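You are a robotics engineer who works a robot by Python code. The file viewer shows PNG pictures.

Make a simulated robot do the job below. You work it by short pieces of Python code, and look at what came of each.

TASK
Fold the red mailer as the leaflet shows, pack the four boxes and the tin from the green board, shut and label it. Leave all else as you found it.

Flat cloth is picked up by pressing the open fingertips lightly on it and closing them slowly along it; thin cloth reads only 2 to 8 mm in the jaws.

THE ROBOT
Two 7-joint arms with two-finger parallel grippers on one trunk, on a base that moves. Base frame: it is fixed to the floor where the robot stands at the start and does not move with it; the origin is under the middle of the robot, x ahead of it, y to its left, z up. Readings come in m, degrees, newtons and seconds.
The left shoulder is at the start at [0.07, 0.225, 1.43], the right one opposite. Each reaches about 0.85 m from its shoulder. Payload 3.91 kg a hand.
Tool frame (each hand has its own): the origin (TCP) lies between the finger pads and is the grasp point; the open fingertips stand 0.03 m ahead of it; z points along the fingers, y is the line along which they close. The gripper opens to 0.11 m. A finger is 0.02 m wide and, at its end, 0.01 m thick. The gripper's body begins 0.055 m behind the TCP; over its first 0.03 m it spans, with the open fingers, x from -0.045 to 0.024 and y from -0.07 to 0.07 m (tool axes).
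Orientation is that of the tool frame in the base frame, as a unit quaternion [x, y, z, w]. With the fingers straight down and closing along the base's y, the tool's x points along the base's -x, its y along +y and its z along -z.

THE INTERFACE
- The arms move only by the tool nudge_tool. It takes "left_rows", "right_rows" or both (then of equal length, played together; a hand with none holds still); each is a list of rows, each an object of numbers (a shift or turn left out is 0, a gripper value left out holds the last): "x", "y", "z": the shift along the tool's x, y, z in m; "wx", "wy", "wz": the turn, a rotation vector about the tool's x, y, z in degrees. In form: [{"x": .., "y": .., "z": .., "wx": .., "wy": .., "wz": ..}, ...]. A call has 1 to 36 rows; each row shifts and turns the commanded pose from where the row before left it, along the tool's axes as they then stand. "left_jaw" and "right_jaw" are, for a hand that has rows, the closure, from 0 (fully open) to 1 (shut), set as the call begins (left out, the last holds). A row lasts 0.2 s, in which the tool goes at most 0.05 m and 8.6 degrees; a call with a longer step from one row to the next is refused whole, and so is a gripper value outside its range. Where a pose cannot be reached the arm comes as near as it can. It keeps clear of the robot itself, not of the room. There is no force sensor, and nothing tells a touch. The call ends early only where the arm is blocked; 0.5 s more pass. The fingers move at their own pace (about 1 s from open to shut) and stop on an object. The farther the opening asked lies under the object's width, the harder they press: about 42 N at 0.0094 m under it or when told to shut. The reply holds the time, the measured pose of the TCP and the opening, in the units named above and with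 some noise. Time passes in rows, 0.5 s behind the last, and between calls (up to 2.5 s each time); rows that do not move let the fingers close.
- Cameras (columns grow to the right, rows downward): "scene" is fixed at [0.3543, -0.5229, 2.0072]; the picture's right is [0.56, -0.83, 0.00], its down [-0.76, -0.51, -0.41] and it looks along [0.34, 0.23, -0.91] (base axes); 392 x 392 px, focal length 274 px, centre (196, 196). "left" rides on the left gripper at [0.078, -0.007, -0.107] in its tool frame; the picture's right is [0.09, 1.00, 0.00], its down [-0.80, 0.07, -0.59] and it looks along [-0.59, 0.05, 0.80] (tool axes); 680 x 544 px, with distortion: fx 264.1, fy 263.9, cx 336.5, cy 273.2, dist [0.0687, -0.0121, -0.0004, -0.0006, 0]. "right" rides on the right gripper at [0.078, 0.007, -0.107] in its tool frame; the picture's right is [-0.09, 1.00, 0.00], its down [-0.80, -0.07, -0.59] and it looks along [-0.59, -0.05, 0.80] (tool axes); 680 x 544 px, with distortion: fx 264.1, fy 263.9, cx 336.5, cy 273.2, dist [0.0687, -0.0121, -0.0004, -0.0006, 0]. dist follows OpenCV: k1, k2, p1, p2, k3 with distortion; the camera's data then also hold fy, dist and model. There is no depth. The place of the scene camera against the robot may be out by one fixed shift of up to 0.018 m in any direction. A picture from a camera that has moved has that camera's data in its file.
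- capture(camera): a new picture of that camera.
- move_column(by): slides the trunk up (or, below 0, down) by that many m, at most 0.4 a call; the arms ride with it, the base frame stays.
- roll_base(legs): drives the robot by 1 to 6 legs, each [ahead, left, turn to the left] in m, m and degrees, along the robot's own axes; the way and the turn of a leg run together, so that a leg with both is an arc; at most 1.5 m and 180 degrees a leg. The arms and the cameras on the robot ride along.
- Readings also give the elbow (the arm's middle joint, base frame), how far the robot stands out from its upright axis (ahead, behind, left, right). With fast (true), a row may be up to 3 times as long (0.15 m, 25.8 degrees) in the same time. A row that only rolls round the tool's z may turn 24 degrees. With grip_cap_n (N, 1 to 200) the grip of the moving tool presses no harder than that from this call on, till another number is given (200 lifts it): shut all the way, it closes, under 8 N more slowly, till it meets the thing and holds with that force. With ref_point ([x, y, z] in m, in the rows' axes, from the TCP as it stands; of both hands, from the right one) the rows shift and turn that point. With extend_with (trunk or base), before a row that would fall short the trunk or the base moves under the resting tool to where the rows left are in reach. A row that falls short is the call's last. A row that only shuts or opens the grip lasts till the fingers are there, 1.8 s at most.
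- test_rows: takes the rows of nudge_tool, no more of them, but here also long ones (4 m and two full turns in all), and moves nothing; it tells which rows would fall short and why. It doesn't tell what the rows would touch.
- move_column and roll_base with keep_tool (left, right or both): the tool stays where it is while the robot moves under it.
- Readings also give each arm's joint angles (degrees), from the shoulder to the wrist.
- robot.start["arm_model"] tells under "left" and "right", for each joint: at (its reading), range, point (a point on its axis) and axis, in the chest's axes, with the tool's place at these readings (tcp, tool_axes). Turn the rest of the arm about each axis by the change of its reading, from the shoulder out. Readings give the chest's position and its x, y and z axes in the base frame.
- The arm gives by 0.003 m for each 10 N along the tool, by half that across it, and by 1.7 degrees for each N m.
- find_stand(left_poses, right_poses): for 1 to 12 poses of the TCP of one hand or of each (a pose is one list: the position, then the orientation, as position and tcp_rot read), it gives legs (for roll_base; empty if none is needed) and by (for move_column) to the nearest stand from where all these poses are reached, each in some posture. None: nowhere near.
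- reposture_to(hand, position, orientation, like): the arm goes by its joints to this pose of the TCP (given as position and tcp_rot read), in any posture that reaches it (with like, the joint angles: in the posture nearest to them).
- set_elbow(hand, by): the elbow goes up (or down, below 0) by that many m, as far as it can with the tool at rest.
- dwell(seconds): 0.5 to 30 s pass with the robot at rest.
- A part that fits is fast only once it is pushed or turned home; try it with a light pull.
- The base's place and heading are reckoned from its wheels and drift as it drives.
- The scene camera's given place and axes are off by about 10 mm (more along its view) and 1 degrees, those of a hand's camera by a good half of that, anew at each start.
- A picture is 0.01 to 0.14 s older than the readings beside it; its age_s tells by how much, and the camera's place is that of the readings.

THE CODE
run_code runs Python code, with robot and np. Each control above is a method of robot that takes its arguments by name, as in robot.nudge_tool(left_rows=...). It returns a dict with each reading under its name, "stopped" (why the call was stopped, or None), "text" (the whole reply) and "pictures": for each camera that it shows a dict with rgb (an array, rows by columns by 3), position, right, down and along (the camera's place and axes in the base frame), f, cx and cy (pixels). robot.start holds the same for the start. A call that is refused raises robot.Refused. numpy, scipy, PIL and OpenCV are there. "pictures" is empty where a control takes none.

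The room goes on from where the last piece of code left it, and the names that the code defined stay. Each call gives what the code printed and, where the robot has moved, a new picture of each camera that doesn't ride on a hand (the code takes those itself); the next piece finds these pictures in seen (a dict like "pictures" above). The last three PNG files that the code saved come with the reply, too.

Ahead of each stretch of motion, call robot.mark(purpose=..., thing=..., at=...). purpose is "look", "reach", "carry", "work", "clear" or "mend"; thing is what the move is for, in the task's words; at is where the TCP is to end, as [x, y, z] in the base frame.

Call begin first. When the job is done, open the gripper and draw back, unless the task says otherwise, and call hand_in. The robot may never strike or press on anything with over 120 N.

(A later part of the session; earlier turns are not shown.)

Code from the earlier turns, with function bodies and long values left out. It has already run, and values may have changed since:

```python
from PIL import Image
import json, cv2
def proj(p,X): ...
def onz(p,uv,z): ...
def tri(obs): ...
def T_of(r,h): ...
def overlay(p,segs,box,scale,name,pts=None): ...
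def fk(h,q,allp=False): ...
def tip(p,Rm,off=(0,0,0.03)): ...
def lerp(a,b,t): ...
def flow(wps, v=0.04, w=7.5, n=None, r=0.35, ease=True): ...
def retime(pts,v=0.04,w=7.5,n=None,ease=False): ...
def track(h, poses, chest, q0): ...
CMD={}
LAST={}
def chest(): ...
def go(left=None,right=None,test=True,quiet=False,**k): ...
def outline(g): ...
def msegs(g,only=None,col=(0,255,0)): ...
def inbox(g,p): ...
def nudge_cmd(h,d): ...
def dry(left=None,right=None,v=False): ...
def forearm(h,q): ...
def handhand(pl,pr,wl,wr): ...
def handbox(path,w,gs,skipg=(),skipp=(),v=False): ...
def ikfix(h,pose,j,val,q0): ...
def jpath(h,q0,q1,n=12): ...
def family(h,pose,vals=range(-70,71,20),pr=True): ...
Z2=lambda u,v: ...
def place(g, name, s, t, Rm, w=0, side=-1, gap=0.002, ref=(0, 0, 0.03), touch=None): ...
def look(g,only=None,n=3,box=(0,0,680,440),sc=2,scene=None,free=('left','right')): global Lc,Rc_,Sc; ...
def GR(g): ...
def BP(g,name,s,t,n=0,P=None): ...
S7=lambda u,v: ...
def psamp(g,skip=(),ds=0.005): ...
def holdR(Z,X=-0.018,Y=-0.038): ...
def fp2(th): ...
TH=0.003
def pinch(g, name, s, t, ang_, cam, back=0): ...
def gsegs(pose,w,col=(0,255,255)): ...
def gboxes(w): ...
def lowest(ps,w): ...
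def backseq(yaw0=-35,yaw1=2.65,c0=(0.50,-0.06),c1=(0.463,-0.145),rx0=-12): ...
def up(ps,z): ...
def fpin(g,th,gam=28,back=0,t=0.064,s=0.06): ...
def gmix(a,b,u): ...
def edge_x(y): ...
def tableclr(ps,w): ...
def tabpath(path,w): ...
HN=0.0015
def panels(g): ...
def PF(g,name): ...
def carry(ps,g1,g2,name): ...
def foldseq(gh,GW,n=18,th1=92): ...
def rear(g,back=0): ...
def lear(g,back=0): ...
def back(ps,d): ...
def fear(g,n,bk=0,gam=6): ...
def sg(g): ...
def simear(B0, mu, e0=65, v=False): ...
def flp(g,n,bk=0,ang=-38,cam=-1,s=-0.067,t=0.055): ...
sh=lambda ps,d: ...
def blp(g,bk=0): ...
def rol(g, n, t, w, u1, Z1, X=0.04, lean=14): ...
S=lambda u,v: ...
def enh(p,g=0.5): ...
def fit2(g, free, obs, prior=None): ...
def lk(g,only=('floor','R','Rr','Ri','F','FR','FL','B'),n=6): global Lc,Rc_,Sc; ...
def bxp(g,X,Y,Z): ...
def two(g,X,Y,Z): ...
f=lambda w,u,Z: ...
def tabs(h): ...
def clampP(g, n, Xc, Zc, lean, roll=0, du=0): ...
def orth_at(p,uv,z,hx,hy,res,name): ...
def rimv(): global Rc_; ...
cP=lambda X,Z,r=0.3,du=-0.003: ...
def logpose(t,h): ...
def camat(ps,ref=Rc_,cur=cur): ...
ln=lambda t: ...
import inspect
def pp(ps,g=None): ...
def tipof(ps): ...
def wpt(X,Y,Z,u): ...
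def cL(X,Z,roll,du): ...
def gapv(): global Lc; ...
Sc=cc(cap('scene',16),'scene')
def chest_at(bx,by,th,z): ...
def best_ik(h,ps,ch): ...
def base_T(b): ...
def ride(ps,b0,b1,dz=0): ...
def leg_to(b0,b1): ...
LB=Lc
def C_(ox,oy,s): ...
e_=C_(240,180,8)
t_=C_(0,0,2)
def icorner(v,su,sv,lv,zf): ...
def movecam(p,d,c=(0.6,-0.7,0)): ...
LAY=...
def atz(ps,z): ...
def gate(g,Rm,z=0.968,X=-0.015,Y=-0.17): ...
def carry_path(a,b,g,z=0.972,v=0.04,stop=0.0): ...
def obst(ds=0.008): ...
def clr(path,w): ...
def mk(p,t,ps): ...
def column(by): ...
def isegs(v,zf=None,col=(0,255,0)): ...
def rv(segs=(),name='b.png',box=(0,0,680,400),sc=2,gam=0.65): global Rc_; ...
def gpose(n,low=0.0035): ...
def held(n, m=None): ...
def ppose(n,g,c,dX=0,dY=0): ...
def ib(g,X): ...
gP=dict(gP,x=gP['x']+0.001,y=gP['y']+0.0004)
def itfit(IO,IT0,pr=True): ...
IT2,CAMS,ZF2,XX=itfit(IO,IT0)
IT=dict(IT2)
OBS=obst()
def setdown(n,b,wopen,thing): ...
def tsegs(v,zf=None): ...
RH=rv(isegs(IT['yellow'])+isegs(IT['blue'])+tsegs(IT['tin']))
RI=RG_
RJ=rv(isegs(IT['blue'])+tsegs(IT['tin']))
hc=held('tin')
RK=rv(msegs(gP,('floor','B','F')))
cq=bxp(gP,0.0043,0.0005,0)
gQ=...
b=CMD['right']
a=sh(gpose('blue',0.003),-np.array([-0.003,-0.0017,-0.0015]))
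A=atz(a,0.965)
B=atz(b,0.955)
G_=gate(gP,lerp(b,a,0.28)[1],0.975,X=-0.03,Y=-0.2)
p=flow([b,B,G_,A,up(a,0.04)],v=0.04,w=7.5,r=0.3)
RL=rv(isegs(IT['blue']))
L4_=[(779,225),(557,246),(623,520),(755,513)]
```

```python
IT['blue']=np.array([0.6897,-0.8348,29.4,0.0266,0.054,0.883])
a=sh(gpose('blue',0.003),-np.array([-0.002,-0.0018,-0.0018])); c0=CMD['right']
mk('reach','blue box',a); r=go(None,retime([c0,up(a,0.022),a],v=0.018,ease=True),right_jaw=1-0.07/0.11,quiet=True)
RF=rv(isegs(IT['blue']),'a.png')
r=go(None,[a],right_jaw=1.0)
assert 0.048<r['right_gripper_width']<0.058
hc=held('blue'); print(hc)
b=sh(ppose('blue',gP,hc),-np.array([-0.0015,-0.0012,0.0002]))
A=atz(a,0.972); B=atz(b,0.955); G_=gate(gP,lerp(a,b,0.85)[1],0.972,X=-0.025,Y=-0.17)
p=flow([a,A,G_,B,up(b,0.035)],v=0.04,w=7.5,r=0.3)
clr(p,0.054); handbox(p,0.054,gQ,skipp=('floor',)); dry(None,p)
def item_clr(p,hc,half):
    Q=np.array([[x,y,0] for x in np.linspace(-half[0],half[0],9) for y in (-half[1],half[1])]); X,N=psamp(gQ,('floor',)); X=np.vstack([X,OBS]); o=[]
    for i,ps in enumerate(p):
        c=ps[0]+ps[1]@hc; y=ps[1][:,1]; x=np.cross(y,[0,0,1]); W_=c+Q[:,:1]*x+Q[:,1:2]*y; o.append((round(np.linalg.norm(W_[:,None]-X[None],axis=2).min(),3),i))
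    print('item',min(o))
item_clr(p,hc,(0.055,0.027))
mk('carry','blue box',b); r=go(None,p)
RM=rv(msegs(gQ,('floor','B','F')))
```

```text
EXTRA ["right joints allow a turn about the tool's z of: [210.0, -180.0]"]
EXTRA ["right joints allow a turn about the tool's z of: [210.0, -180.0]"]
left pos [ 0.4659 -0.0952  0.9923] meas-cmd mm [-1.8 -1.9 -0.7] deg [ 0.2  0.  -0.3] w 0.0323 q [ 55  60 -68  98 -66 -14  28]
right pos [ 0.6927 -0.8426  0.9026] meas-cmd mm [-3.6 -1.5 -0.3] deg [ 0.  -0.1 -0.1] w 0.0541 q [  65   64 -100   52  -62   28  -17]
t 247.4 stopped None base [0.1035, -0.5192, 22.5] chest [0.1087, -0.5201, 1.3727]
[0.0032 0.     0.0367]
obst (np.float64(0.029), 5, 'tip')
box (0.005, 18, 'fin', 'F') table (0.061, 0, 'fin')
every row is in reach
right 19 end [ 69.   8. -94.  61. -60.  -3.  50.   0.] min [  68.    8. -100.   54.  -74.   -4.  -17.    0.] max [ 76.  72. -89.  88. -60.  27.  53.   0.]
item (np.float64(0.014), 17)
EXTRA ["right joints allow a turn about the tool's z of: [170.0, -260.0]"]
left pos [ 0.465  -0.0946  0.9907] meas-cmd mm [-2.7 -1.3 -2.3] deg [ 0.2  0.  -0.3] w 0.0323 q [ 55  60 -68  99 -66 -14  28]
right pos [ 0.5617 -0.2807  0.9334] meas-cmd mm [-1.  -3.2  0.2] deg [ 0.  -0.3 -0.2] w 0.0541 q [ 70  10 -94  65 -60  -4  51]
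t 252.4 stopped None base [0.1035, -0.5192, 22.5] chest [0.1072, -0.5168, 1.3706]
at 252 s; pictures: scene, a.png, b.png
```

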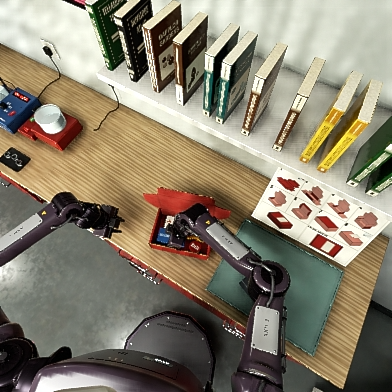

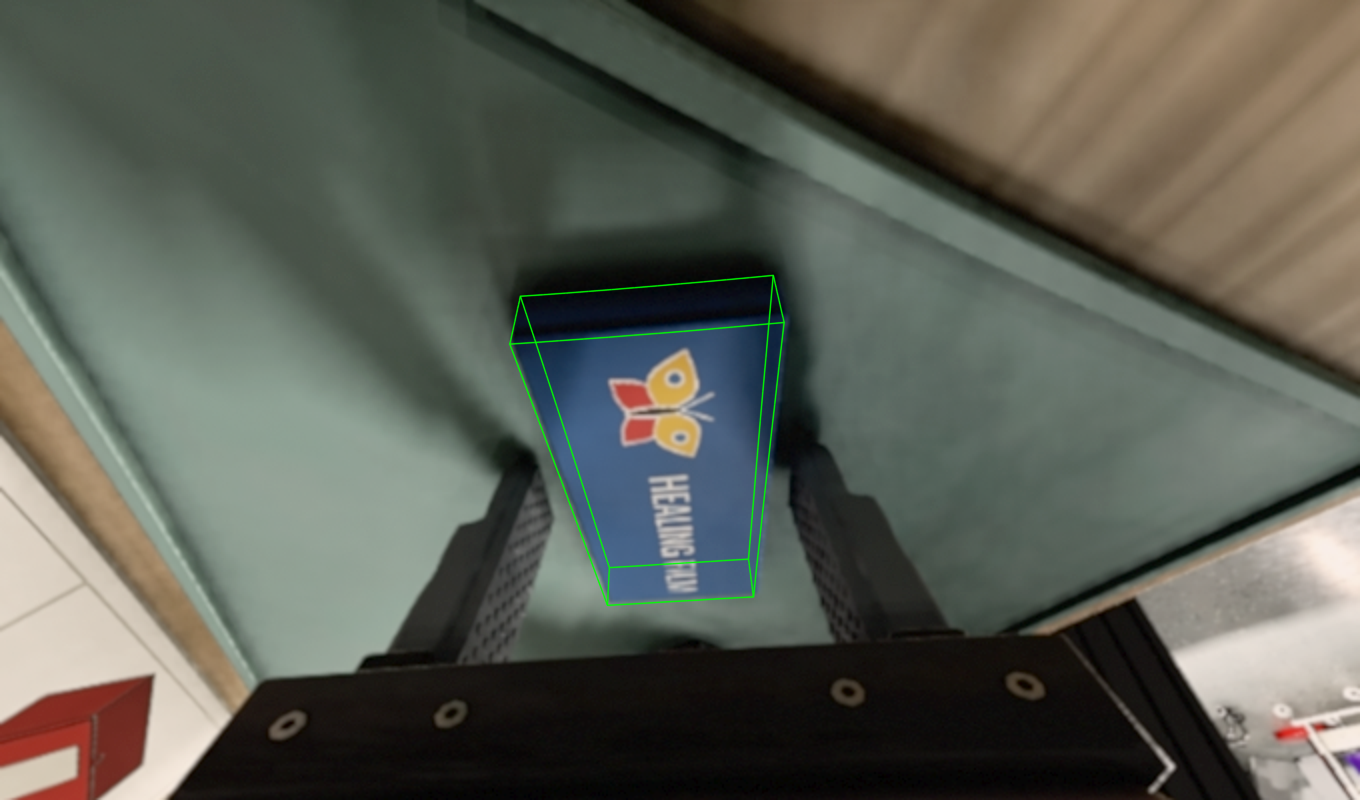

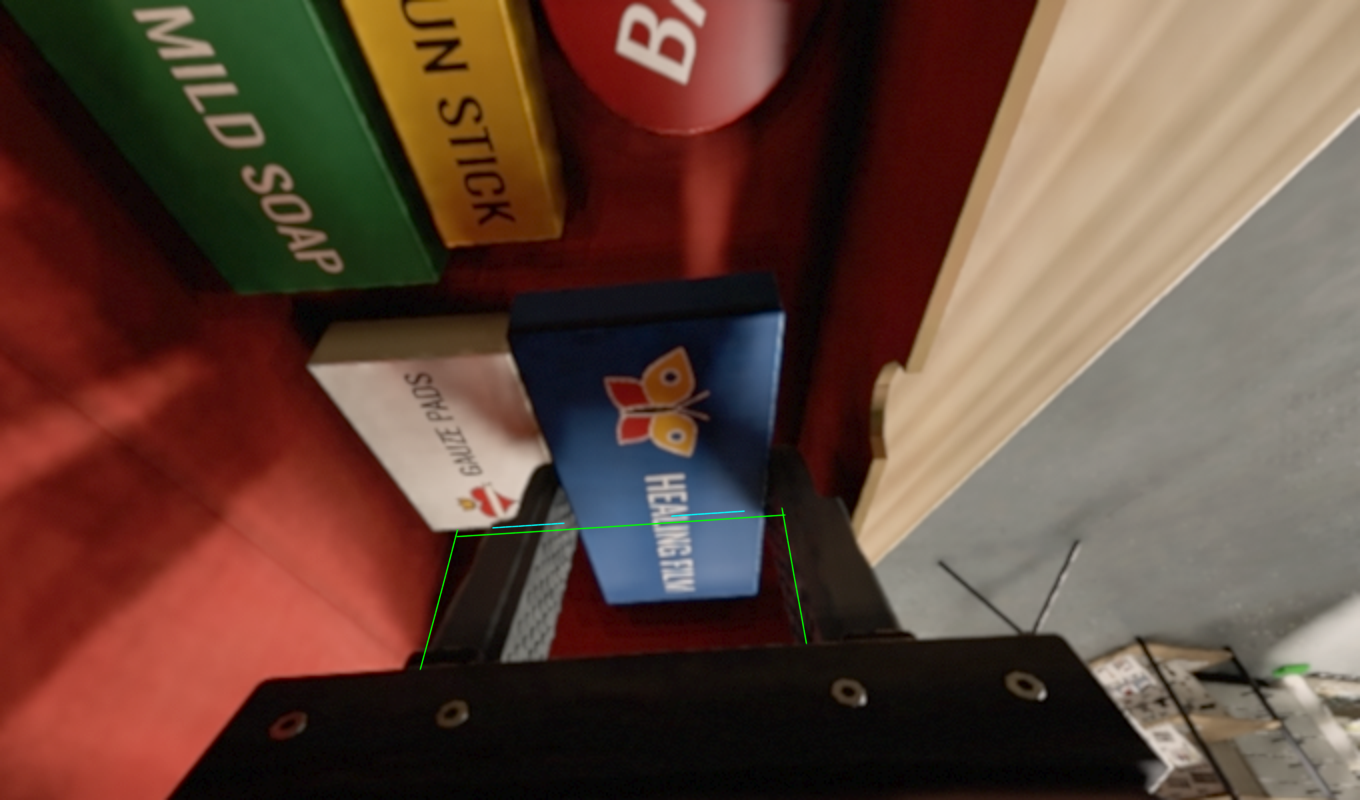

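```python
m=T_of(LAST,'right')
print('blue centre',ib(gP,m[0]+m[1]@hc),'tips',ib(gP,[m[0]+m[1]@[0,s*0.036,0.03] for s in(1,-1)]))
print('yellow end',ib(gP,onz(RM,[t_(447,247),t_(563,237)],0.8825)),'green end',ib(gP,onz(RM,[t_(238,293),t_(437,283)],0.8833)))
print('white',ib(gP,onz(RM,[t_(308,366),t_(432,531),t_(513,352),t_(548,455)],0.8815)),'tin',ib(gP,onz(RM,[t_(690,135)],0.881)))
print('front wall in',ib(gP,onz(RM,[t_(1035,0),t_(906,371),t_(872,458),t_(852,520)],0.863+0.0645)))
```

```text
blue centre [[-0.0246  0.0409  0.0345]] tips [[-0.0606  0.0421  0.0417]
 [ 0.0114  0.0418  0.042 ]]
yellow end [[ 0.0198 -0.0142  0.0195]
 [-0.0061 -0.0144  0.0195]] green end [[ 0.071  -0.0075  0.0203]
 [ 0.0253 -0.0071  0.0203]]
white [[0.0697 0.0134 0.0185]
 [0.0716 0.0881 0.0185]
 [0.0147 0.0131 0.0185]
 [0.0162 0.0516 0.0185]] tin [[-0.0348 -0.0295  0.018 ]]
front wall in [[-0.0699 -0.0527  0.0645]
 [-0.0702 -0.0076  0.0645]
 [-0.0694  0.0143  0.0645]
 [-0.0696  0.0361  0.0645]]
at 252 s; pictures: none, as the robot has not moved
```

```python
b=sh(b,GR(gP)@[0,0.0042,0])
setdown('blue',b,0.059,'blue box')
RN=rv(())
print(LAST['right_position'],LAST['right_joint angles'])
```

```text
EXTRA ["right joints allow a turn about the tool's z of: [180.0, -260.0]"]
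left pos [ 0.465  -0.0946  0.9906] meas-cmd mm [-2.7 -1.3 -2.4] deg [ 0.2  0.  -0.3] w 0.0323 q [ 55  60 -68  99 -66 -14  28]
right pos [ 0.5593 -0.2763  0.8983] meas-cmd mm [-1.8 -2.7  0.1] deg [-0.1 -0.2 -0.2] w 0.0541 q [ 67   7 -97  58 -55  -3  48]
t 253.3 stopped None base [0.1035, -0.5192, 22.5] chest [0.108, -0.5163, 1.3723]
EXTRA ["right joints allow a turn about the tool's z of: [180.0, -260.0]"]
open 0.0588
[0.5589, -0.2759, 0.8983] [67.1, 6.8, -97.0, 58.3, -55.5, -2.8, 48.5]
at 254 s; pictures: scene, b.png
```

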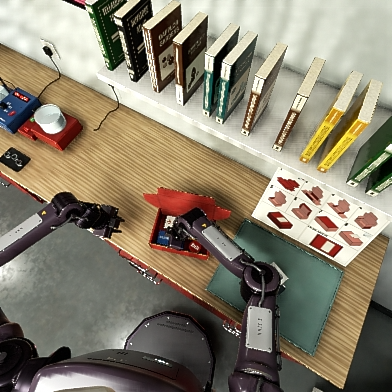

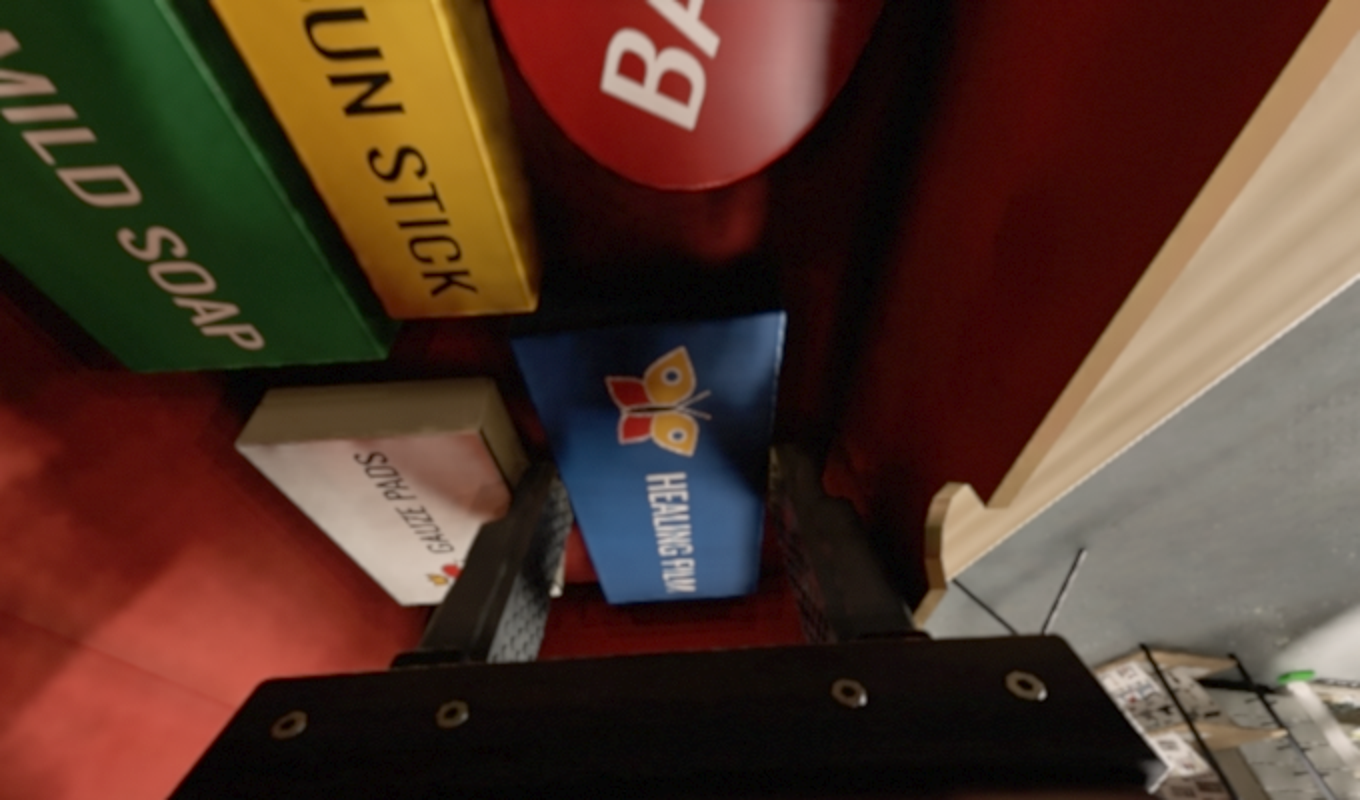

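```python
def lidview(p,g,name,res=0.0004,yr=(-0.2,0.2),zr=(0.04,0.30),segs=True,gam=0.7):
    ys=np.arange(yr[1],yr[0],-res); zs=np.arange(zr[1],zr[0],-res); Y,Z=np.meshgrid(ys,zs)
    P_=np.c_[np.full(Y.size,g['b']),Y.ravel(),Z.ravel()]@GR(g).T+[g['x'],g['y'],g['z']]
    uv=proj(p,P_).astype(np.float32); im=cv2.remap(enh(p,gam)['rgb'],uv[:,0].reshape(Y.shape),uv[:,1].reshape(Y.shape),cv2.INTER_CUBIC)
    if segs:
        O=outline(g)
        for n in ('lid','T','DL','DR','B'):
            q=np.array([inbox(g,BP(g,n,*st_)) for st_ in O[n]]); cv2.polylines(im,[np.c_[(yr[1]-q[:,1])/res,(zr[1]-q[:,2])/res].round().astype(np.int32)],True,(0,255,0),1)
    if name: Image.fromarray(im).save(name)
    return im
lidview(CAMS['S'],gQ,'s.png'); lidview(CAMS['RA'],gQ,'b.png'); lidview(LB,gQ,'a.png')
```

```text
at 254 s; pictures: s.png, b.png, a.png
```

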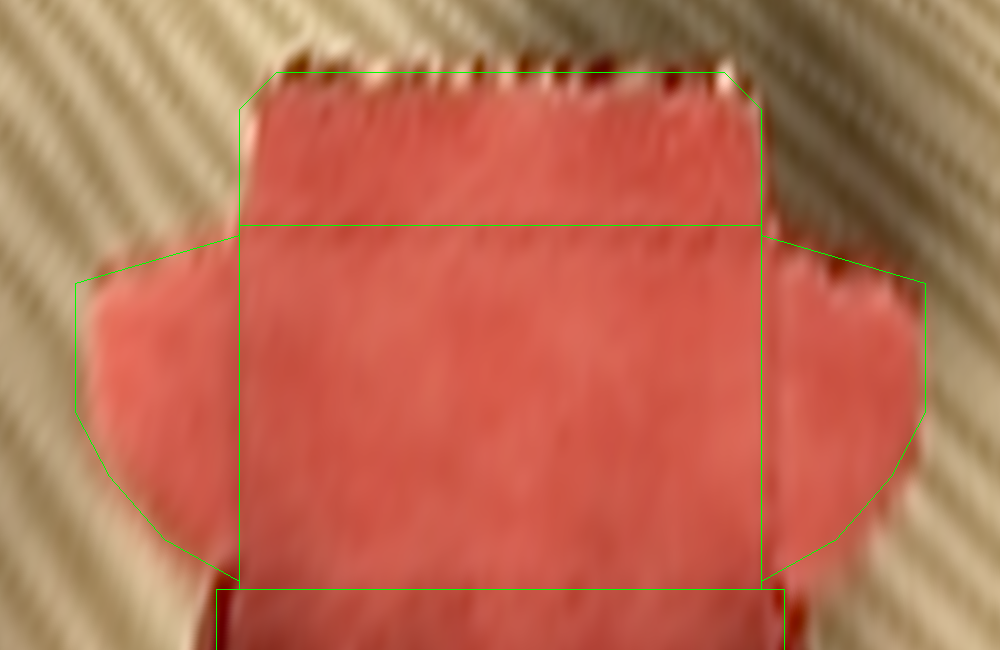

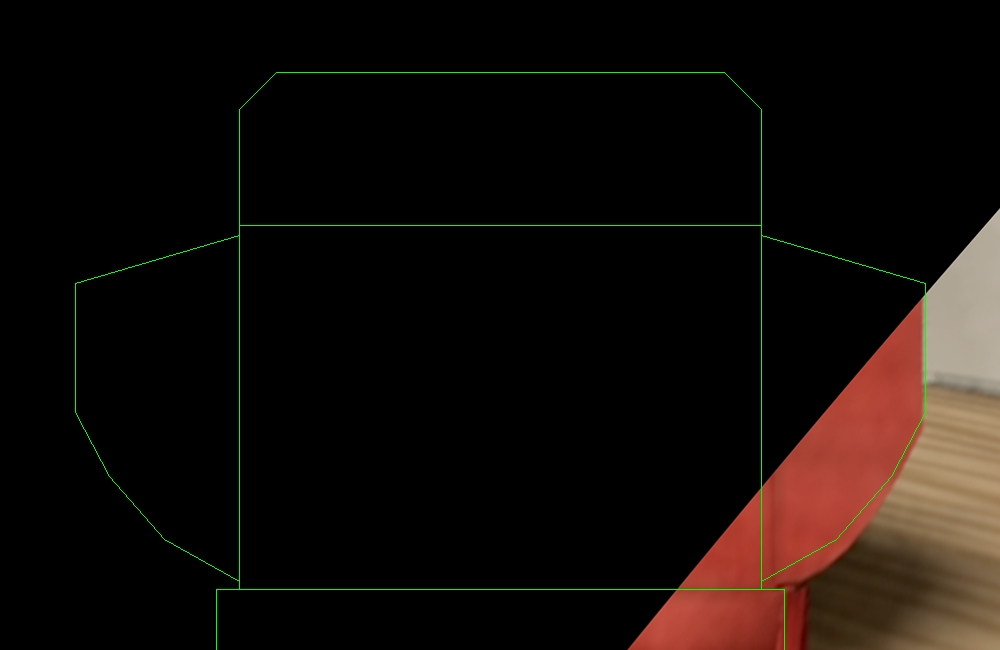

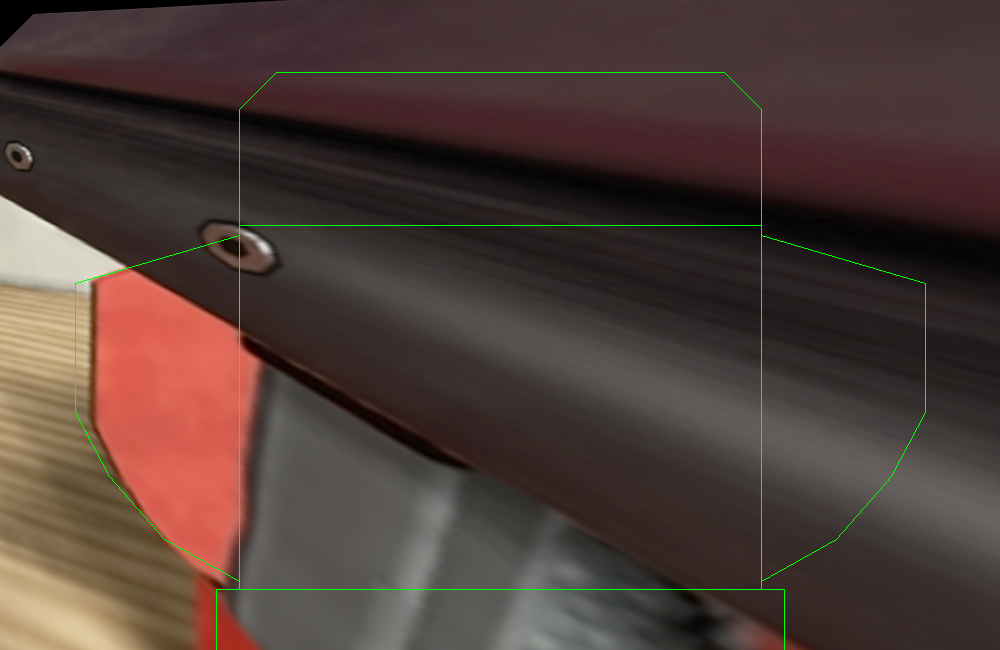

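```python
gQ=dict(gQ,al=0.1052,dh=0.061,d1=0.065,d2=0.1225,dl=0.1455,th=0.060)
src=inspect.getsource(outline).replace("[(0.003,0),(0.02,0.03),(0.045,0.052),(g['d1'],g['dh'])","[(0.002,0),(0.0035,0.012),(0.010,0.026),(0.022,0.039),(0.042,0.052),(g['d1'],g['dh'])"); exec(src)
print('HN',HN,'TH',TH)
def dpin(g,n,ang=72,s=0.131,t=0.047,bk=0):
    for cam in (1,-1):
        ps=pinch(g,'D'+n,s,t,ang,cam,bk)
        if ps[1][:,0]@PF(g,'D'+n)[1][:,1]>0: return ps
gA=[dict(gQ,DL=f,DR=f,lid=-2.5*np.sin(np.radians(min(f,90)*2))*1-1.0*(f/97)) for f in np.linspace(0,97,14)[1:]]
gB=[dict(gQ,DL=97,DR=97,lid=l) for l in np.linspace(-1,55,10)[1:]]
pL0,pR0=dpin(gQ,'L'),dpin(gQ,'R'); print(pp(pL0,gQ)); print(pp(pR0,gQ)); print(pp(CMD['left'],gQ)); print(pp(CMD['right'],gQ))
cl,cr=CMD['left'],CMD['right']
def tp(g,X,Y,Z,Rm): return tip(bxp(g,X,Y,Z),Rm)
preL,preR=back(pL0,0.04),back(pR0,0.04)
aR=flow([cr,up(cr,0.085),tp(gQ,0.0,-0.15,0.205,pR0[1]),sh(preR,(0,0,0.006))],v=0.04,r=0.4)
aL=flow([cl,tp(gQ,0.02,0.19,0.205,lerp(cl,pL0,0.7)[1]),sh(preL,(0,0,0.006))],v=0.03,r=0.4,n=len(aR))
handbox(aR,0.059,gQ,skipp=('floor',)); handbox(aL,0.04,gQ); handhand(aL,aR,0.04,0.059)
fL=[dpin(g,'L') for g in gA+gB]; fR=[dpin(g,'R') for g in gA+gB]
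handbox(fL,0.002,gA+gB,skipp=('DL',)); handbox(fR,0.002,gA+gB,skipp=('DR',)); handhand(aL+[pL0]+fL,aR+[pR0]+fR,0.002,0.002)
for h,P_ in (('left',aL+[pL0]+fL),('right',aR+[pR0]+fR)):
    Q=track(h,P_,chest(),LAST[h+'_joint angles']); print(h); print(Q[len(aR)-1::2].round(0))
print(pp(fL[-1],gQ))
```

```text
HN 0.0015 TH 0.003
tcp [0.074 0.152 0.195] tip [0.074 0.143 0.167] z [-0.   -0.31 -0.95] x [-0.    0.95 -0.31] y [ 1. -0. -0.]
tcp [ 0.074 -0.152  0.195] tip [ 0.074 -0.143  0.167] z [-0.    0.31 -0.95] x [ 0.   -0.95 -0.31] y [-1.  0.  0.]
tcp [-0.045  0.241  0.13 ] tip [-0.039  0.235  0.102] z [ 0.2  -0.21 -0.96] x [ 0.04  0.98 -0.2 ] y [0.98 0.01 0.21]
tcp [-0.027  0.039  0.036] tip [-0.027  0.048  0.007] z [-0.    0.31 -0.95] x [ 0.   -0.95 -0.31] y [-1. -0.  0.]
box (0.002, 0, 'fin', 'F') table (0.054, 0, 'fin')
box (0.022, 8, 'tip', 'DL') table (0.131, 0, 'fin')
hands (np.float64(0.144), 1, 'body', 'body')
box (0.013, 12, 'body', 'T') table (0.075, 21, 'cam')
box (0.013, 12, 'body', 'T') table (0.033, 21, 'cam')
hands (np.float64(0.079), 24, 'body', 'body')
left
[[  85.   28.  -83.   52.  -84.   10.   24.    0.]
 [  80.   29.  -81.   56.  -78.    6.   33.    0.]
 [  77.   32.  -78.   65.  -77.   -0.   52.    0.]
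 [  75.   35.  -75.   72.  -77.   -7.   71.    0.]
 [  73.   35.  -74.   78.  -77.  -14.   89.    0.]
 [  72.   34.  -73.   82.  -79.  -21.  108.    0.]
 [  71.   31.  -73.   83.  -81.  -27.  127.    0.]
 [  74.   27.  -77.   81.  -84.  -29.  147.    0.]
 [  70.   34.  -80.   98.  -75.  -43.  152.    0.]
 [  66.   41.  -88.  109.  -56.  -59.  146.    0.]
 [  78.   40. -121.  114.   -9.  -70.  128.    0.]
 [  90.   15. -147.  109.  -21.  -82.  172.    0.]]
right
[[  89.   26.  -91.   56.  -79.   16.   31.    0.]
 [  83.   26.  -90.   58.  -74.   11.   40.    0.]
 [  81.   30.  -86.   66.  -73.    4.   58.    0.]
 [  79.   32.  -83.   73.  -73.   -3.   76.    0.]
 [  78.   32.  -81.   78.  -74.  -11.   95.    0.]
 [  77.   31.  -81.   81.  -76.  -18.  113.    0.]
 [  76.   27.  -80.   82.  -79.  -24.  132.    0.]
 [  76.   22.  -80.   79.  -83.  -28.  150.    0.]
 [  73.   29.  -84.   96.  -76.  -43.  157.    0.]
 [  69.   34.  -91.  106.  -62.  -59.  155.    0.]
 [  77.   33. -117.  111.  -27.  -72.  145.    0.]
 [  86.   17. -143.  107.   -6.  -84.  153.    0.]]
tcp [-0.06   0.099  0.101] tip [-0.031  0.101  0.093] z [ 0.95  0.04 -0.29] x [-0.29 -0.12 -0.95] y [-0.07  0.99 -0.1 ]
at 254 s; pictures: none, as the robot has not moved
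```

```python
def seqA(g0,ang,lid,phi=97):
    gA=[dict(g0,DL=f,DR=f,lid=-2.5*np.sin(np.radians(min(f,90)*2))-1.0*(f/phi)) for f in np.linspace(0,phi,14)[1:]]
    gB=[dict(g0,DL=phi,DR=phi,lid=l) for l in np.linspace(-1,lid,9)[1:]]
    return gA+gB,[dpin(g,'L',ang) for g in [g0]+gA+gB],[dpin(g,'R',ang) for g in [g0]+gA+gB]
for ang,lid,dz,bk in ((72,55,0,0),(78,50,0,0),(78,50,0.06,0),(78,55,0.06,0),(78,50,-0.08,0),(78,50,0,0.05),(78,50,-0.08,0.06)):
    gs,fL,fR=seqA(gQ,ang,lid); ch=(chest()[0]+[0,0,dz]-bk*chest()[1][:,0],chest()[1]); print(ang,lid,dz,bk)
    for h,P_ in (('left',aL+fL),('right',aR+fR)):
        Q=track(h,P_,ch,LAST[h+'_joint angles']); el=fk(h,Q[-1,:7],True)[2][3]
        print('  ',h,'pinch',Q[len(aR)].round(0)[:7],'end',Q[-1].round(0),'maxstep',np.abs(np.diff(Q[len(aR):,:7],axis=0)).max().round(0),'err',Q[:,7].max().round(0),'elbow',el.round(2))
gs,fL,fR=seqA(gQ,72,55); dry(aL+fL,aR+fR)
print('family end'); family('left',fL[-1]); print('family mid'); family('left',fL[13]); print('family start'); _=family('left',fL[0],range(-80,81,20))
```

```text
72 55 0 0
   left pinch [ 81.  26. -84.  51. -79.   9.  24.] end [  84.   12. -147.  104.  -20.  -90.  172.    7.] maxstep 45.0 err 7.0 elbow [ 0.36  0.27 -0.04]
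   right pinch [ 85.  24. -92.  54. -74.  14.  31.] end [  83.    9. -147.  102.  -14.  -90.  166.    0.] maxstep 21.0 err 0.0 elbow [ 0.36 -0.26 -0.05]
78 50 0 0
   left pinch [ 83.  23. -87.  50. -81.   5.  26.] end [  85.   25. -147.  110.   26.  -76.  122.    0.] maxstep 27.0 err 0.0 elbow [ 0.34  0.34 -0.04]
   right pinch [ 86.  21. -95.  52. -77.  11.  33.] end [  85.   21. -139.  108.   -9.  -79.  150.    0.] maxstep 18.0 err 0.0 elbow [ 0.35 -0.32 -0.04]
78 50 0.06 0
   left pinch [ 74.  20. -77.  42. -79.  -4.  18.] end [  71.   24. -145.   97.   44.  -71.  105.    0.] maxstep 25.0 err 0.0 elbow [ 0.32  0.33 -0.11]
   right pinch [ 81.  18. -99.  47. -70.  12.  31.] end [  77.   16. -145.   97.   13.  -77.  137.    0.] maxstep 19.0 err 0.0 elbow [ 0.35 -0.3  -0.08]
78 55 0.06 0
   left pinch [ 74.  20. -77.  42. -79.  -4.  18.] end [  61.   21. -144.   88.   66.  -68.   86.    0.] maxstep 27.0 err 0.0 elbow [ 0.31  0.32 -0.15]
   right pinch [ 81.  18. -99.  47. -70.  12.  31.] end [  77.    6. -147.   93.  -19.  -82.  172.    4.] maxstep 37.0 err 4.0 elbow [ 0.35 -0.25 -0.08]
78 50 -0.08 0
   left pinch [  97.   24. -100.   56.  -81.   20.   33.] end [  95.   32. -131.  121.  -34.  -77.  164.    0.] maxstep 17.0 err 0.0 elbow [0.33 0.37 0.01]
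   right pinch [ 96.  22. -98.  56. -82.  18.  36.] end [  84.   31. -119.  119.  -41.  -80.  162.    0.] maxstep 18.0 err 0.0 elbow [ 0.33 -0.37 -0.03]
78 50 0 0.05
   left pinch [  87.    0. -123.   14.  -73.   43.   21.] end [  80.   30. -136.  103.   18.  -68.  119.    0.] maxstep 36.0 err 1.0 elbow [ 0.33  0.36 -0.06]
   right pinch [  88.   -1. -122.   16.  -72.   41.   24.] end [  81.   25. -134.  101.    4.  -71.  132.    0.] maxstep 32.0 err 1.0 elbow [ 0.34 -0.34 -0.06]
78 50 -0.08 0.06
   left pinch [  97.   -0. -136.   19.  -73.   57.   26.] end [ 170.  147.    1.    2.   84.  -69. -172.  377.] maxstep 309.0 err 377.0 elbow [ 0.    0.39 -0.24]
   right pinch [  95.   -5. -137.   15.  -74.   58.   27.] end [ 103.  -23.  147.  110.   69.  -65. -172.  147.] maxstep 292.0 err 1128.0 elbow [ 0.34 -0.12  0.05]
left hand would fall short: row 33 (row 33: joint 3, 7 at its end (1 is at the shoulder); short by 0.014 m and 6.0 degrees; another posture of the arm reaches the last pose; with extend_with the robot looks for a place from which the rows are in reach)
left 33 end [  84.   12. -147.  104.  -20.  -90.  172.    7.] min [  57.   12. -147.   51.  -84.  -90.   24.    0.] max [ 90.  58. -66. 114.   6.  10. 172.   7.]
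right 33 end [  83.    9. -147.  102.  -14.  -90.  166.    0.] min [  69.    7. -147.   54.  -83.  -90.   31.    0.] max [ 89.  36. -80. 111.  -6.  16. 166.   0.]
family end
    [  79.    7. -141.   98.  -70.  -90. -143.]
    [  83.    8. -145.  101.  -50.  -89. -160.]
    [-27. -15. -11. 105.  10.  -4. -11.]
    [-21.   4. -27. 103.  30.  -8.   4.]
    [ -6.  22. -50. 101.  50. -18.  20.]
    [ 22.  34. -87.  98.  70. -35.  38.]
family mid
    [  28.  -13.    5.   85.  -70. -106.   74.]
    [  92.   26. -104.   85.  -70.  -12.  156.]
    [  25.   -8.   -3.   90.  -50. -103.   60.]
    [ 111.   16. -133.   90.  -50.    4.  170.]
    [  23.   -4.   -9.   93.  -30. -101.   45.]
    [  23.   -1.  -15.   94.  -10. -100.   32.]
    [  24.    2.  -21.   94.   10. -100.   18.]
    [  26.    4.  -28.   93.   30. -101.    4.]
    [  30.    6.  -34.   90.   50. -103.  -10.]
    [  35.    7.  -41.   85.   70. -106.  -24.]
family start
    [ 81.  26. -83.  50. -80.   8.  23.]
    [  48.  -15.   39.   60.  -60. -114.  -49.]
    [  95.   26. -116.   60.  -60.   30.   40.]
    [  44.  -15.   30.   66.  -40. -111.  -65.]
    [ 105.   22. -136.   66.  -40.   40.   56.]
    [  41.  -14.   22.   69.  -20. -109.  -80.]
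    [  39.  -11.   15.   70.    0. -109.  -94.]
    [  39.   -9.    7.   69.   20. -109. -109.]
    [  41.   -6.    0.   66.   40. -111. -124.]
    [  45.   -3.   -7.   60.   60. -114. -140.]
    [ 96. -18. 121.  50.  80.   8. 148.]
at 254 s; pictures: scene
```

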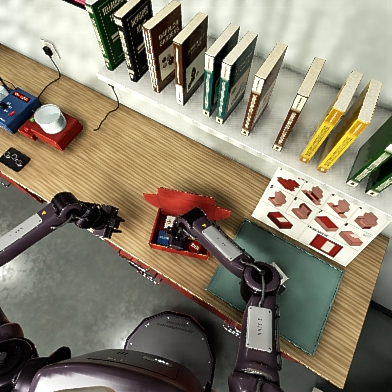

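```python
def dpin(g,n,ang=78,s=0.131,t=0.049,bk=0):
    for cam in (1,-1):
        ps=pinch(g,'D'+n,s,t,ang,cam,bk)
        if ps[1][:,0]@PF(g,'D'+n)[1][:,1]>0: return ps
gs,fL,fR=seqA(gQ,78,46,96)
preL,preR=back(fL[0],0.04),back(fR[0],0.04)
aR=flow([cr,up(cr,0.085),tp(gQ,0.0,-0.155,0.21,fR[0][1]),sh(preR,(0,0,0.006))],v=0.04,r=0.4)
aL=flow([cl,tp(gQ,0.02,0.19,0.21,lerp(cl,fL[0],0.7)[1]),sh(preL,(0,0,0.006))],v=0.03,r=0.4,n=len(aR))
handbox(aR,0.059,gQ,skipp=('floor',),v=True); handbox(aL,0.04,gQ); handhand(aL,aR,0.04,0.059)
handbox(fL[1:],0.002,gs,skipp=('DL',)); handbox(fR[1:],0.002,gs,skipp=('DR',))
for h,P_ in (('left',aL+fL),('right',aR+fR)):
    Q=track(h,P_,chest(),LAST[h+'_joint angles']); print(h); print(Q[[len(aR)-1,len(aR)]+list(range(-9,0))].round(0))
dry(aL+fL,aR+fR)
```

```text
(0.002, 0, 'fin', 'F', 0.055, 'fin')
   (0.008, 1, 'tip', 'F', 0.091, 'fin')
   (0.032, 2, 'tip', 'F', 0.122, 'fin')
   (0.039, 3, 'body', 'lid', 0.145, 'fin')
   (0.035, 4, 'body', 'T', 0.165, 'fin')
   (0.031, 5, 'body', 'T', 0.184, 'fin')
   (0.026, 6, 'body', 'T', 0.203, 'fin')
   (0.028, 7, 'body', 'T', 0.221, 'fin')
   (0.021, 8, 'tip', 'DR', 0.237, 'fin')
   (0.025, 9, 'tip', 'DR', 0.238, 'fin')
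   (0.034, 10, 'tip', 'DR', 0.238, 'fin')
box (0.002, 0, 'fin', 'F') table (0.055, 0, 'fin')
box (0.024, 8, 'tip', 'DL') table (0.131, 0, 'fin')
hands (np.float64(0.143), 1, 'body', 'body')
box (0.01, 12, 'body', 'T') table (0.112, 20, 'fin')
box (0.01, 12, 'body', 'T') table (0.084, 20, 'cam')
left
[[  89.   25.  -89.   53.  -84.    9.   28.    0.]
 [  85.   24.  -90.   51.  -79.    8.   27.    0.]
 [  79.   25.  -83.   77.  -84.  -19.  145.    0.]
 [  77.   30.  -83.   87.  -80.  -26.  150.    0.]
 [  75.   33.  -85.   95.  -77.  -33.  152.    0.]
 [  73.   36.  -87.  101.  -72.  -40.  154.    0.]
 [  71.   39.  -90.  106.  -65.  -48.  152.    0.]
 [  70.   41.  -94.  110.  -54.  -56.  148.    0.]
 [  71.   43. -103.  113.  -36.  -63.  139.    0.]
 [  78.   40. -121.  114.  -13.  -68.  130.    0.]
 [  85.   31. -139.  112.    7.  -73.  129.    0.]]
right
[[  90.   23.  -93.   54.  -81.   12.   33.    0.]
 [  86.   21.  -94.   52.  -77.   11.   32.    0.]
 [  80.   21.  -84.   74.  -84.  -19.  148.    0.]
 [  78.   25.  -85.   84.  -81.  -26.  153.    0.]
 [  76.   28.  -86.   92.  -77.  -33.  156.    0.]
 [  75.   30.  -88.   99.  -73.  -40.  158.    0.]
 [  73.   32.  -91.  104.  -68.  -49.  158.    0.]
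 [  72.   34.  -96.  107.  -60.  -57.  156.    0.]
 [  72.   35. -103.  110.  -46.  -64.  150.    0.]
 [  77.   33. -117.  111.  -28.  -70.  145.    0.]
 [  83.   26. -132.  110.  -14.  -75.  146.    0.]]
every row is in reach
left 33 end [  85.   31. -139.  112.    7.  -73.  129.    0.] min [  57.   24. -139.   51.  -84.  -73.   27.    0.] max [ 89.  58. -67. 114.   7.   9. 154.   0.]
right 33 end [  83.   26. -132.  110.  -14.  -75.  146.    0.] min [  69.    7. -132.   52.  -84.  -75.   32.    0.] max [ 90.  35. -82. 111. -14.  12. 158.   0.]
at 254 s; pictures: scene
```

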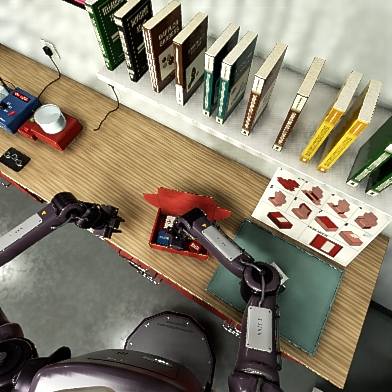

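```python
shs=[(np.array([0.728-0.046*y,y,z]),np.array([0.728-0.046*(y-0.1),y-0.1,z])) for y in np.arange(0.04,-1,-0.1) for z in (1.432,1.41)]
for nm in ('RN','RM','RK','RI','RH','RF','RE','RC','RG_','RL','LB','L0','R0'):
    p=globals()[nm]; uv=proj(p,np.array([s[0] for s in shs])); ok=(uv[:,0]>0)&(uv[:,0]<680)&(uv[:,1]>0)&(uv[:,1]<544); print(nm,uv[ok].round(0).tolist()[::2])
overlay(enh(RN,0.7),shs,(0,0,680,544),1.6,'a.png')
for h,P_ in (('left',aL+fL),('right',aR+fR)):
    Q=track(h,P_,chest(),LAST[h+'_joint angles']); cp_,cR=chest()
    for i in (7,8,9,10,11,14,18):
        P=fk(h,Q[i,:7],True)[2]@cR.T+cp_; print(h,i,'elbow',P[3].round(3),'J5',P[4].round(3),'J6',P[5].round(3))
```

```text
RN []
RM []
RK []
RI []
RH []
RF []
RE []
RC []
RG_ []
RL []
LB []
L0 []
R0 []
left 7 elbow [ 0.247 -0.033  1.349] J5 [ 0.53  -0.071  1.361] J6 [ 0.54  -0.08   1.287]
left 8 elbow [ 0.269 -0.048  1.356] J5 [ 0.553 -0.075  1.363] J6 [ 0.562 -0.082  1.288]
left 9 elbow [ 0.291 -0.067  1.363] J5 [ 0.577 -0.08   1.363] J6 [ 0.584 -0.084  1.289]
left 10 elbow [ 0.301 -0.076  1.366] J5 [ 0.586 -0.082  1.364] J6 [ 0.593 -0.084  1.289]
left 11 elbow [ 0.305 -0.083  1.345] J5 [ 0.59  -0.088  1.318] J6 [ 0.596 -0.092  1.244]
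left 14 elbow [ 0.286 -0.065  1.334] J5 [ 0.569 -0.096  1.319] J6 [ 0.578 -0.107  1.245]
left 18 elbow [ 0.275 -0.058  1.321] J5 [ 0.552 -0.126  1.32 ] J6 [ 0.56  -0.143  1.247]
right 7 elbow [ 0.553 -0.737  1.354] J5 [ 0.669 -0.476  1.346] J6 [ 0.67  -0.463  1.272]
right 8 elbow [ 0.554 -0.735  1.365] J5 [ 0.694 -0.486  1.361] J6 [ 0.697 -0.476  1.287]
right 9 elbow [ 0.556 -0.7    1.371] J5 [ 0.726 -0.471  1.363] J6 [ 0.732 -0.464  1.289]
right 10 elbow [ 0.555 -0.682  1.373] J5 [ 0.739 -0.464  1.363] J6 [ 0.746 -0.459  1.289]
right 11 elbow [ 0.554 -0.674  1.352] J5 [ 0.737 -0.457  1.318] J6 [ 0.743 -0.451  1.244]
right 14 elbow [ 0.554 -0.698  1.341] J5 [ 0.719 -0.466  1.319] J6 [ 0.719 -0.453  1.245]
right 18 elbow [ 0.552 -0.708  1.329] J5 [ 0.686 -0.456  1.32 ] J6 [ 0.681 -0.44   1.247]
at 254 s; pictures: a.png
```

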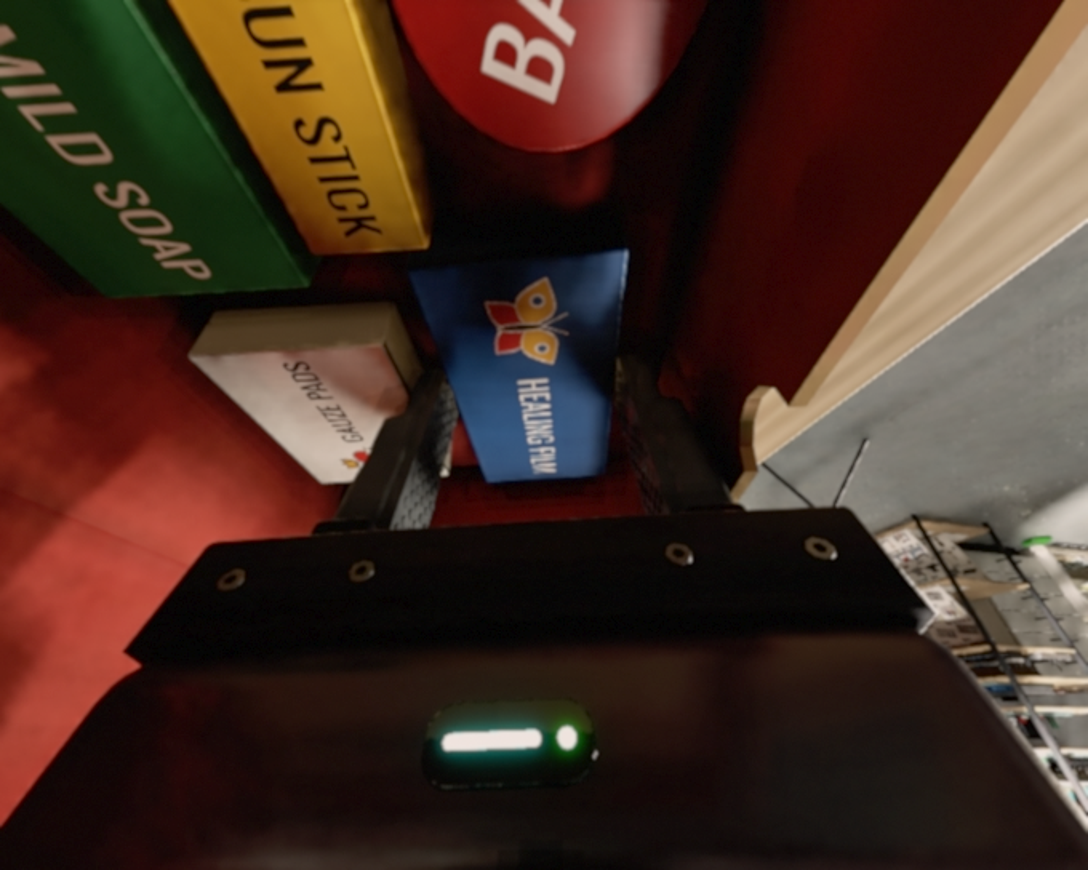

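```python
def dpin(g,n,ang=78,s=0.112,t=0.049,bk=0):
    for cam in (1,-1):
        ps=pinch(g,'D'+n,s,t,ang,cam,bk)
        if ps[1][:,0]@PF(g,'D'+n)[1][:,1]>0: return ps
gs,fL,fR=seqA(gQ,78,46,96)
Yv=GR(gQ)[:,1]; Xv=GR(gQ)[:,0]
preL,preR=sh(fL[0],0.048*Yv),sh(fR[0],-0.048*Yv)
c1=sh(up(cr,0.085),0.002*Xv)
aR=flow([cr,c1,tp(gQ,0.0,-0.19,0.14,fR[0][1]),sh(preR,-0.008*Yv-0.02*Xv),preR],v=0.04,r=0.4)
aL=flow([cl,sh(lerp(cl,preL,0.7),0.015*Yv),preL],v=0.03,r=0.4,n=len(aR))
handbox(aR,0.059,gQ,skipp=('floor',)); handbox(aR[2:],0.059,gQ,skipp=('floor',)); handbox(aL,0.04,gQ); handhand(aL,aR,0.04,0.059)
handbox(fL[1:],0.002,gs,skipp=('DL',)); handbox(fR[1:],0.002,gs,skipp=('DR',))
for h,P_ in (('left',aL+fL),('right',aR+fR)):
    Q=track(h,P_,chest(),LAST[h+'_joint angles']); cp_,cR=chest(); J5=np.array([fk(h,q[:7],True)[2][4]@cR.T+cp_ for q in Q]); print(h,'J5 max',J5.max(0),Q[-3:].round(0))
dry(aL+fL,aR+fR)
mk('reach','red mailer: lid side flaps',fR[0]); r=go(aL,aR)
lk(gQ,only=('lid','DL','DR','T','Lr','Rr','B'))
overlay(enh(Sc,0.7),[],(120,160,260,300),8,'s.png')
```

```text
box (0.003, 0, 'fin', 'F') table (0.055, 0, 'fin')
box (0.023, 6, 'tip', 'DR') table (0.117, 0, 'fin')
box (0.028, 10, 'tip', 'DL') table (0.124, 0, 'fin')
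hands (np.float64(0.146), 1, 'body', 'body')
box (0.01, 12, 'body', 'T') table (0.085, 20, 'cam')
box (0.01, 12, 'body', 'T') table (0.07, 20, 'cam')
left J5 max [ 0.5905 -0.022   1.2983] [[  67.   43. -102.  110.  -28.  -63.  130.    0.]
 [  74.   40. -119.  110.   -5.  -66.  122.    0.]
 [  80.   32. -136.  108.   14.  -70.  120.    0.]]
right J5 max [ 0.7545 -0.3501  1.3008] [[  70.   36. -104.  107.  -38.  -64.  142.    0.]
 [  76.   33. -118.  108.  -20.  -68.  137.    0.]
 [  81.   26. -132.  106.   -5.  -73.  138.    0.]]
every row is in reach
left 33 end [  80.   32. -136.  108.   14.  -70.  120.    0.] min [  57.   22. -136.   45.  -84.  -70.   16.    0.] max [ 80.  58. -68. 110.  14.  -2. 148.   0.]
right 33 end [  81.   26. -132.  106.   -5.  -73.  138.    0.] min [  68.    7. -132.   51.  -83.  -73.   28.    0.] max [ 85.  37. -82. 108.  -5.  12. 153.   0.]
EXTRA ["left joints allow a turn about the tool's z of: [230.0, -150.0]", "right joints allow a turn about the tool's z of: [150.0, -230.0]"]
left pos [ 0.593  -0.0859  1.0384] meas-cmd mm [-0.2 -1.7 -0.6] deg [ 0.2  0.1 -0.3] w 0.0323 q [ 85  29 -96  54 -75  12  25]
right pos [ 0.7433 -0.4609  1.038 ] meas-cmd mm [-2.7 -2.3 -1. ] deg [ 0.3 -0.5 -0.1] w 0.0588 q [  87   28 -100   58  -72   14   32]
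t 257.5 stopped None base [0.1035, -0.5192, 22.5] chest [0.1097, -0.518, 1.3735]
at 258 s; pictures: scene, a.png, b.png, s.png
```

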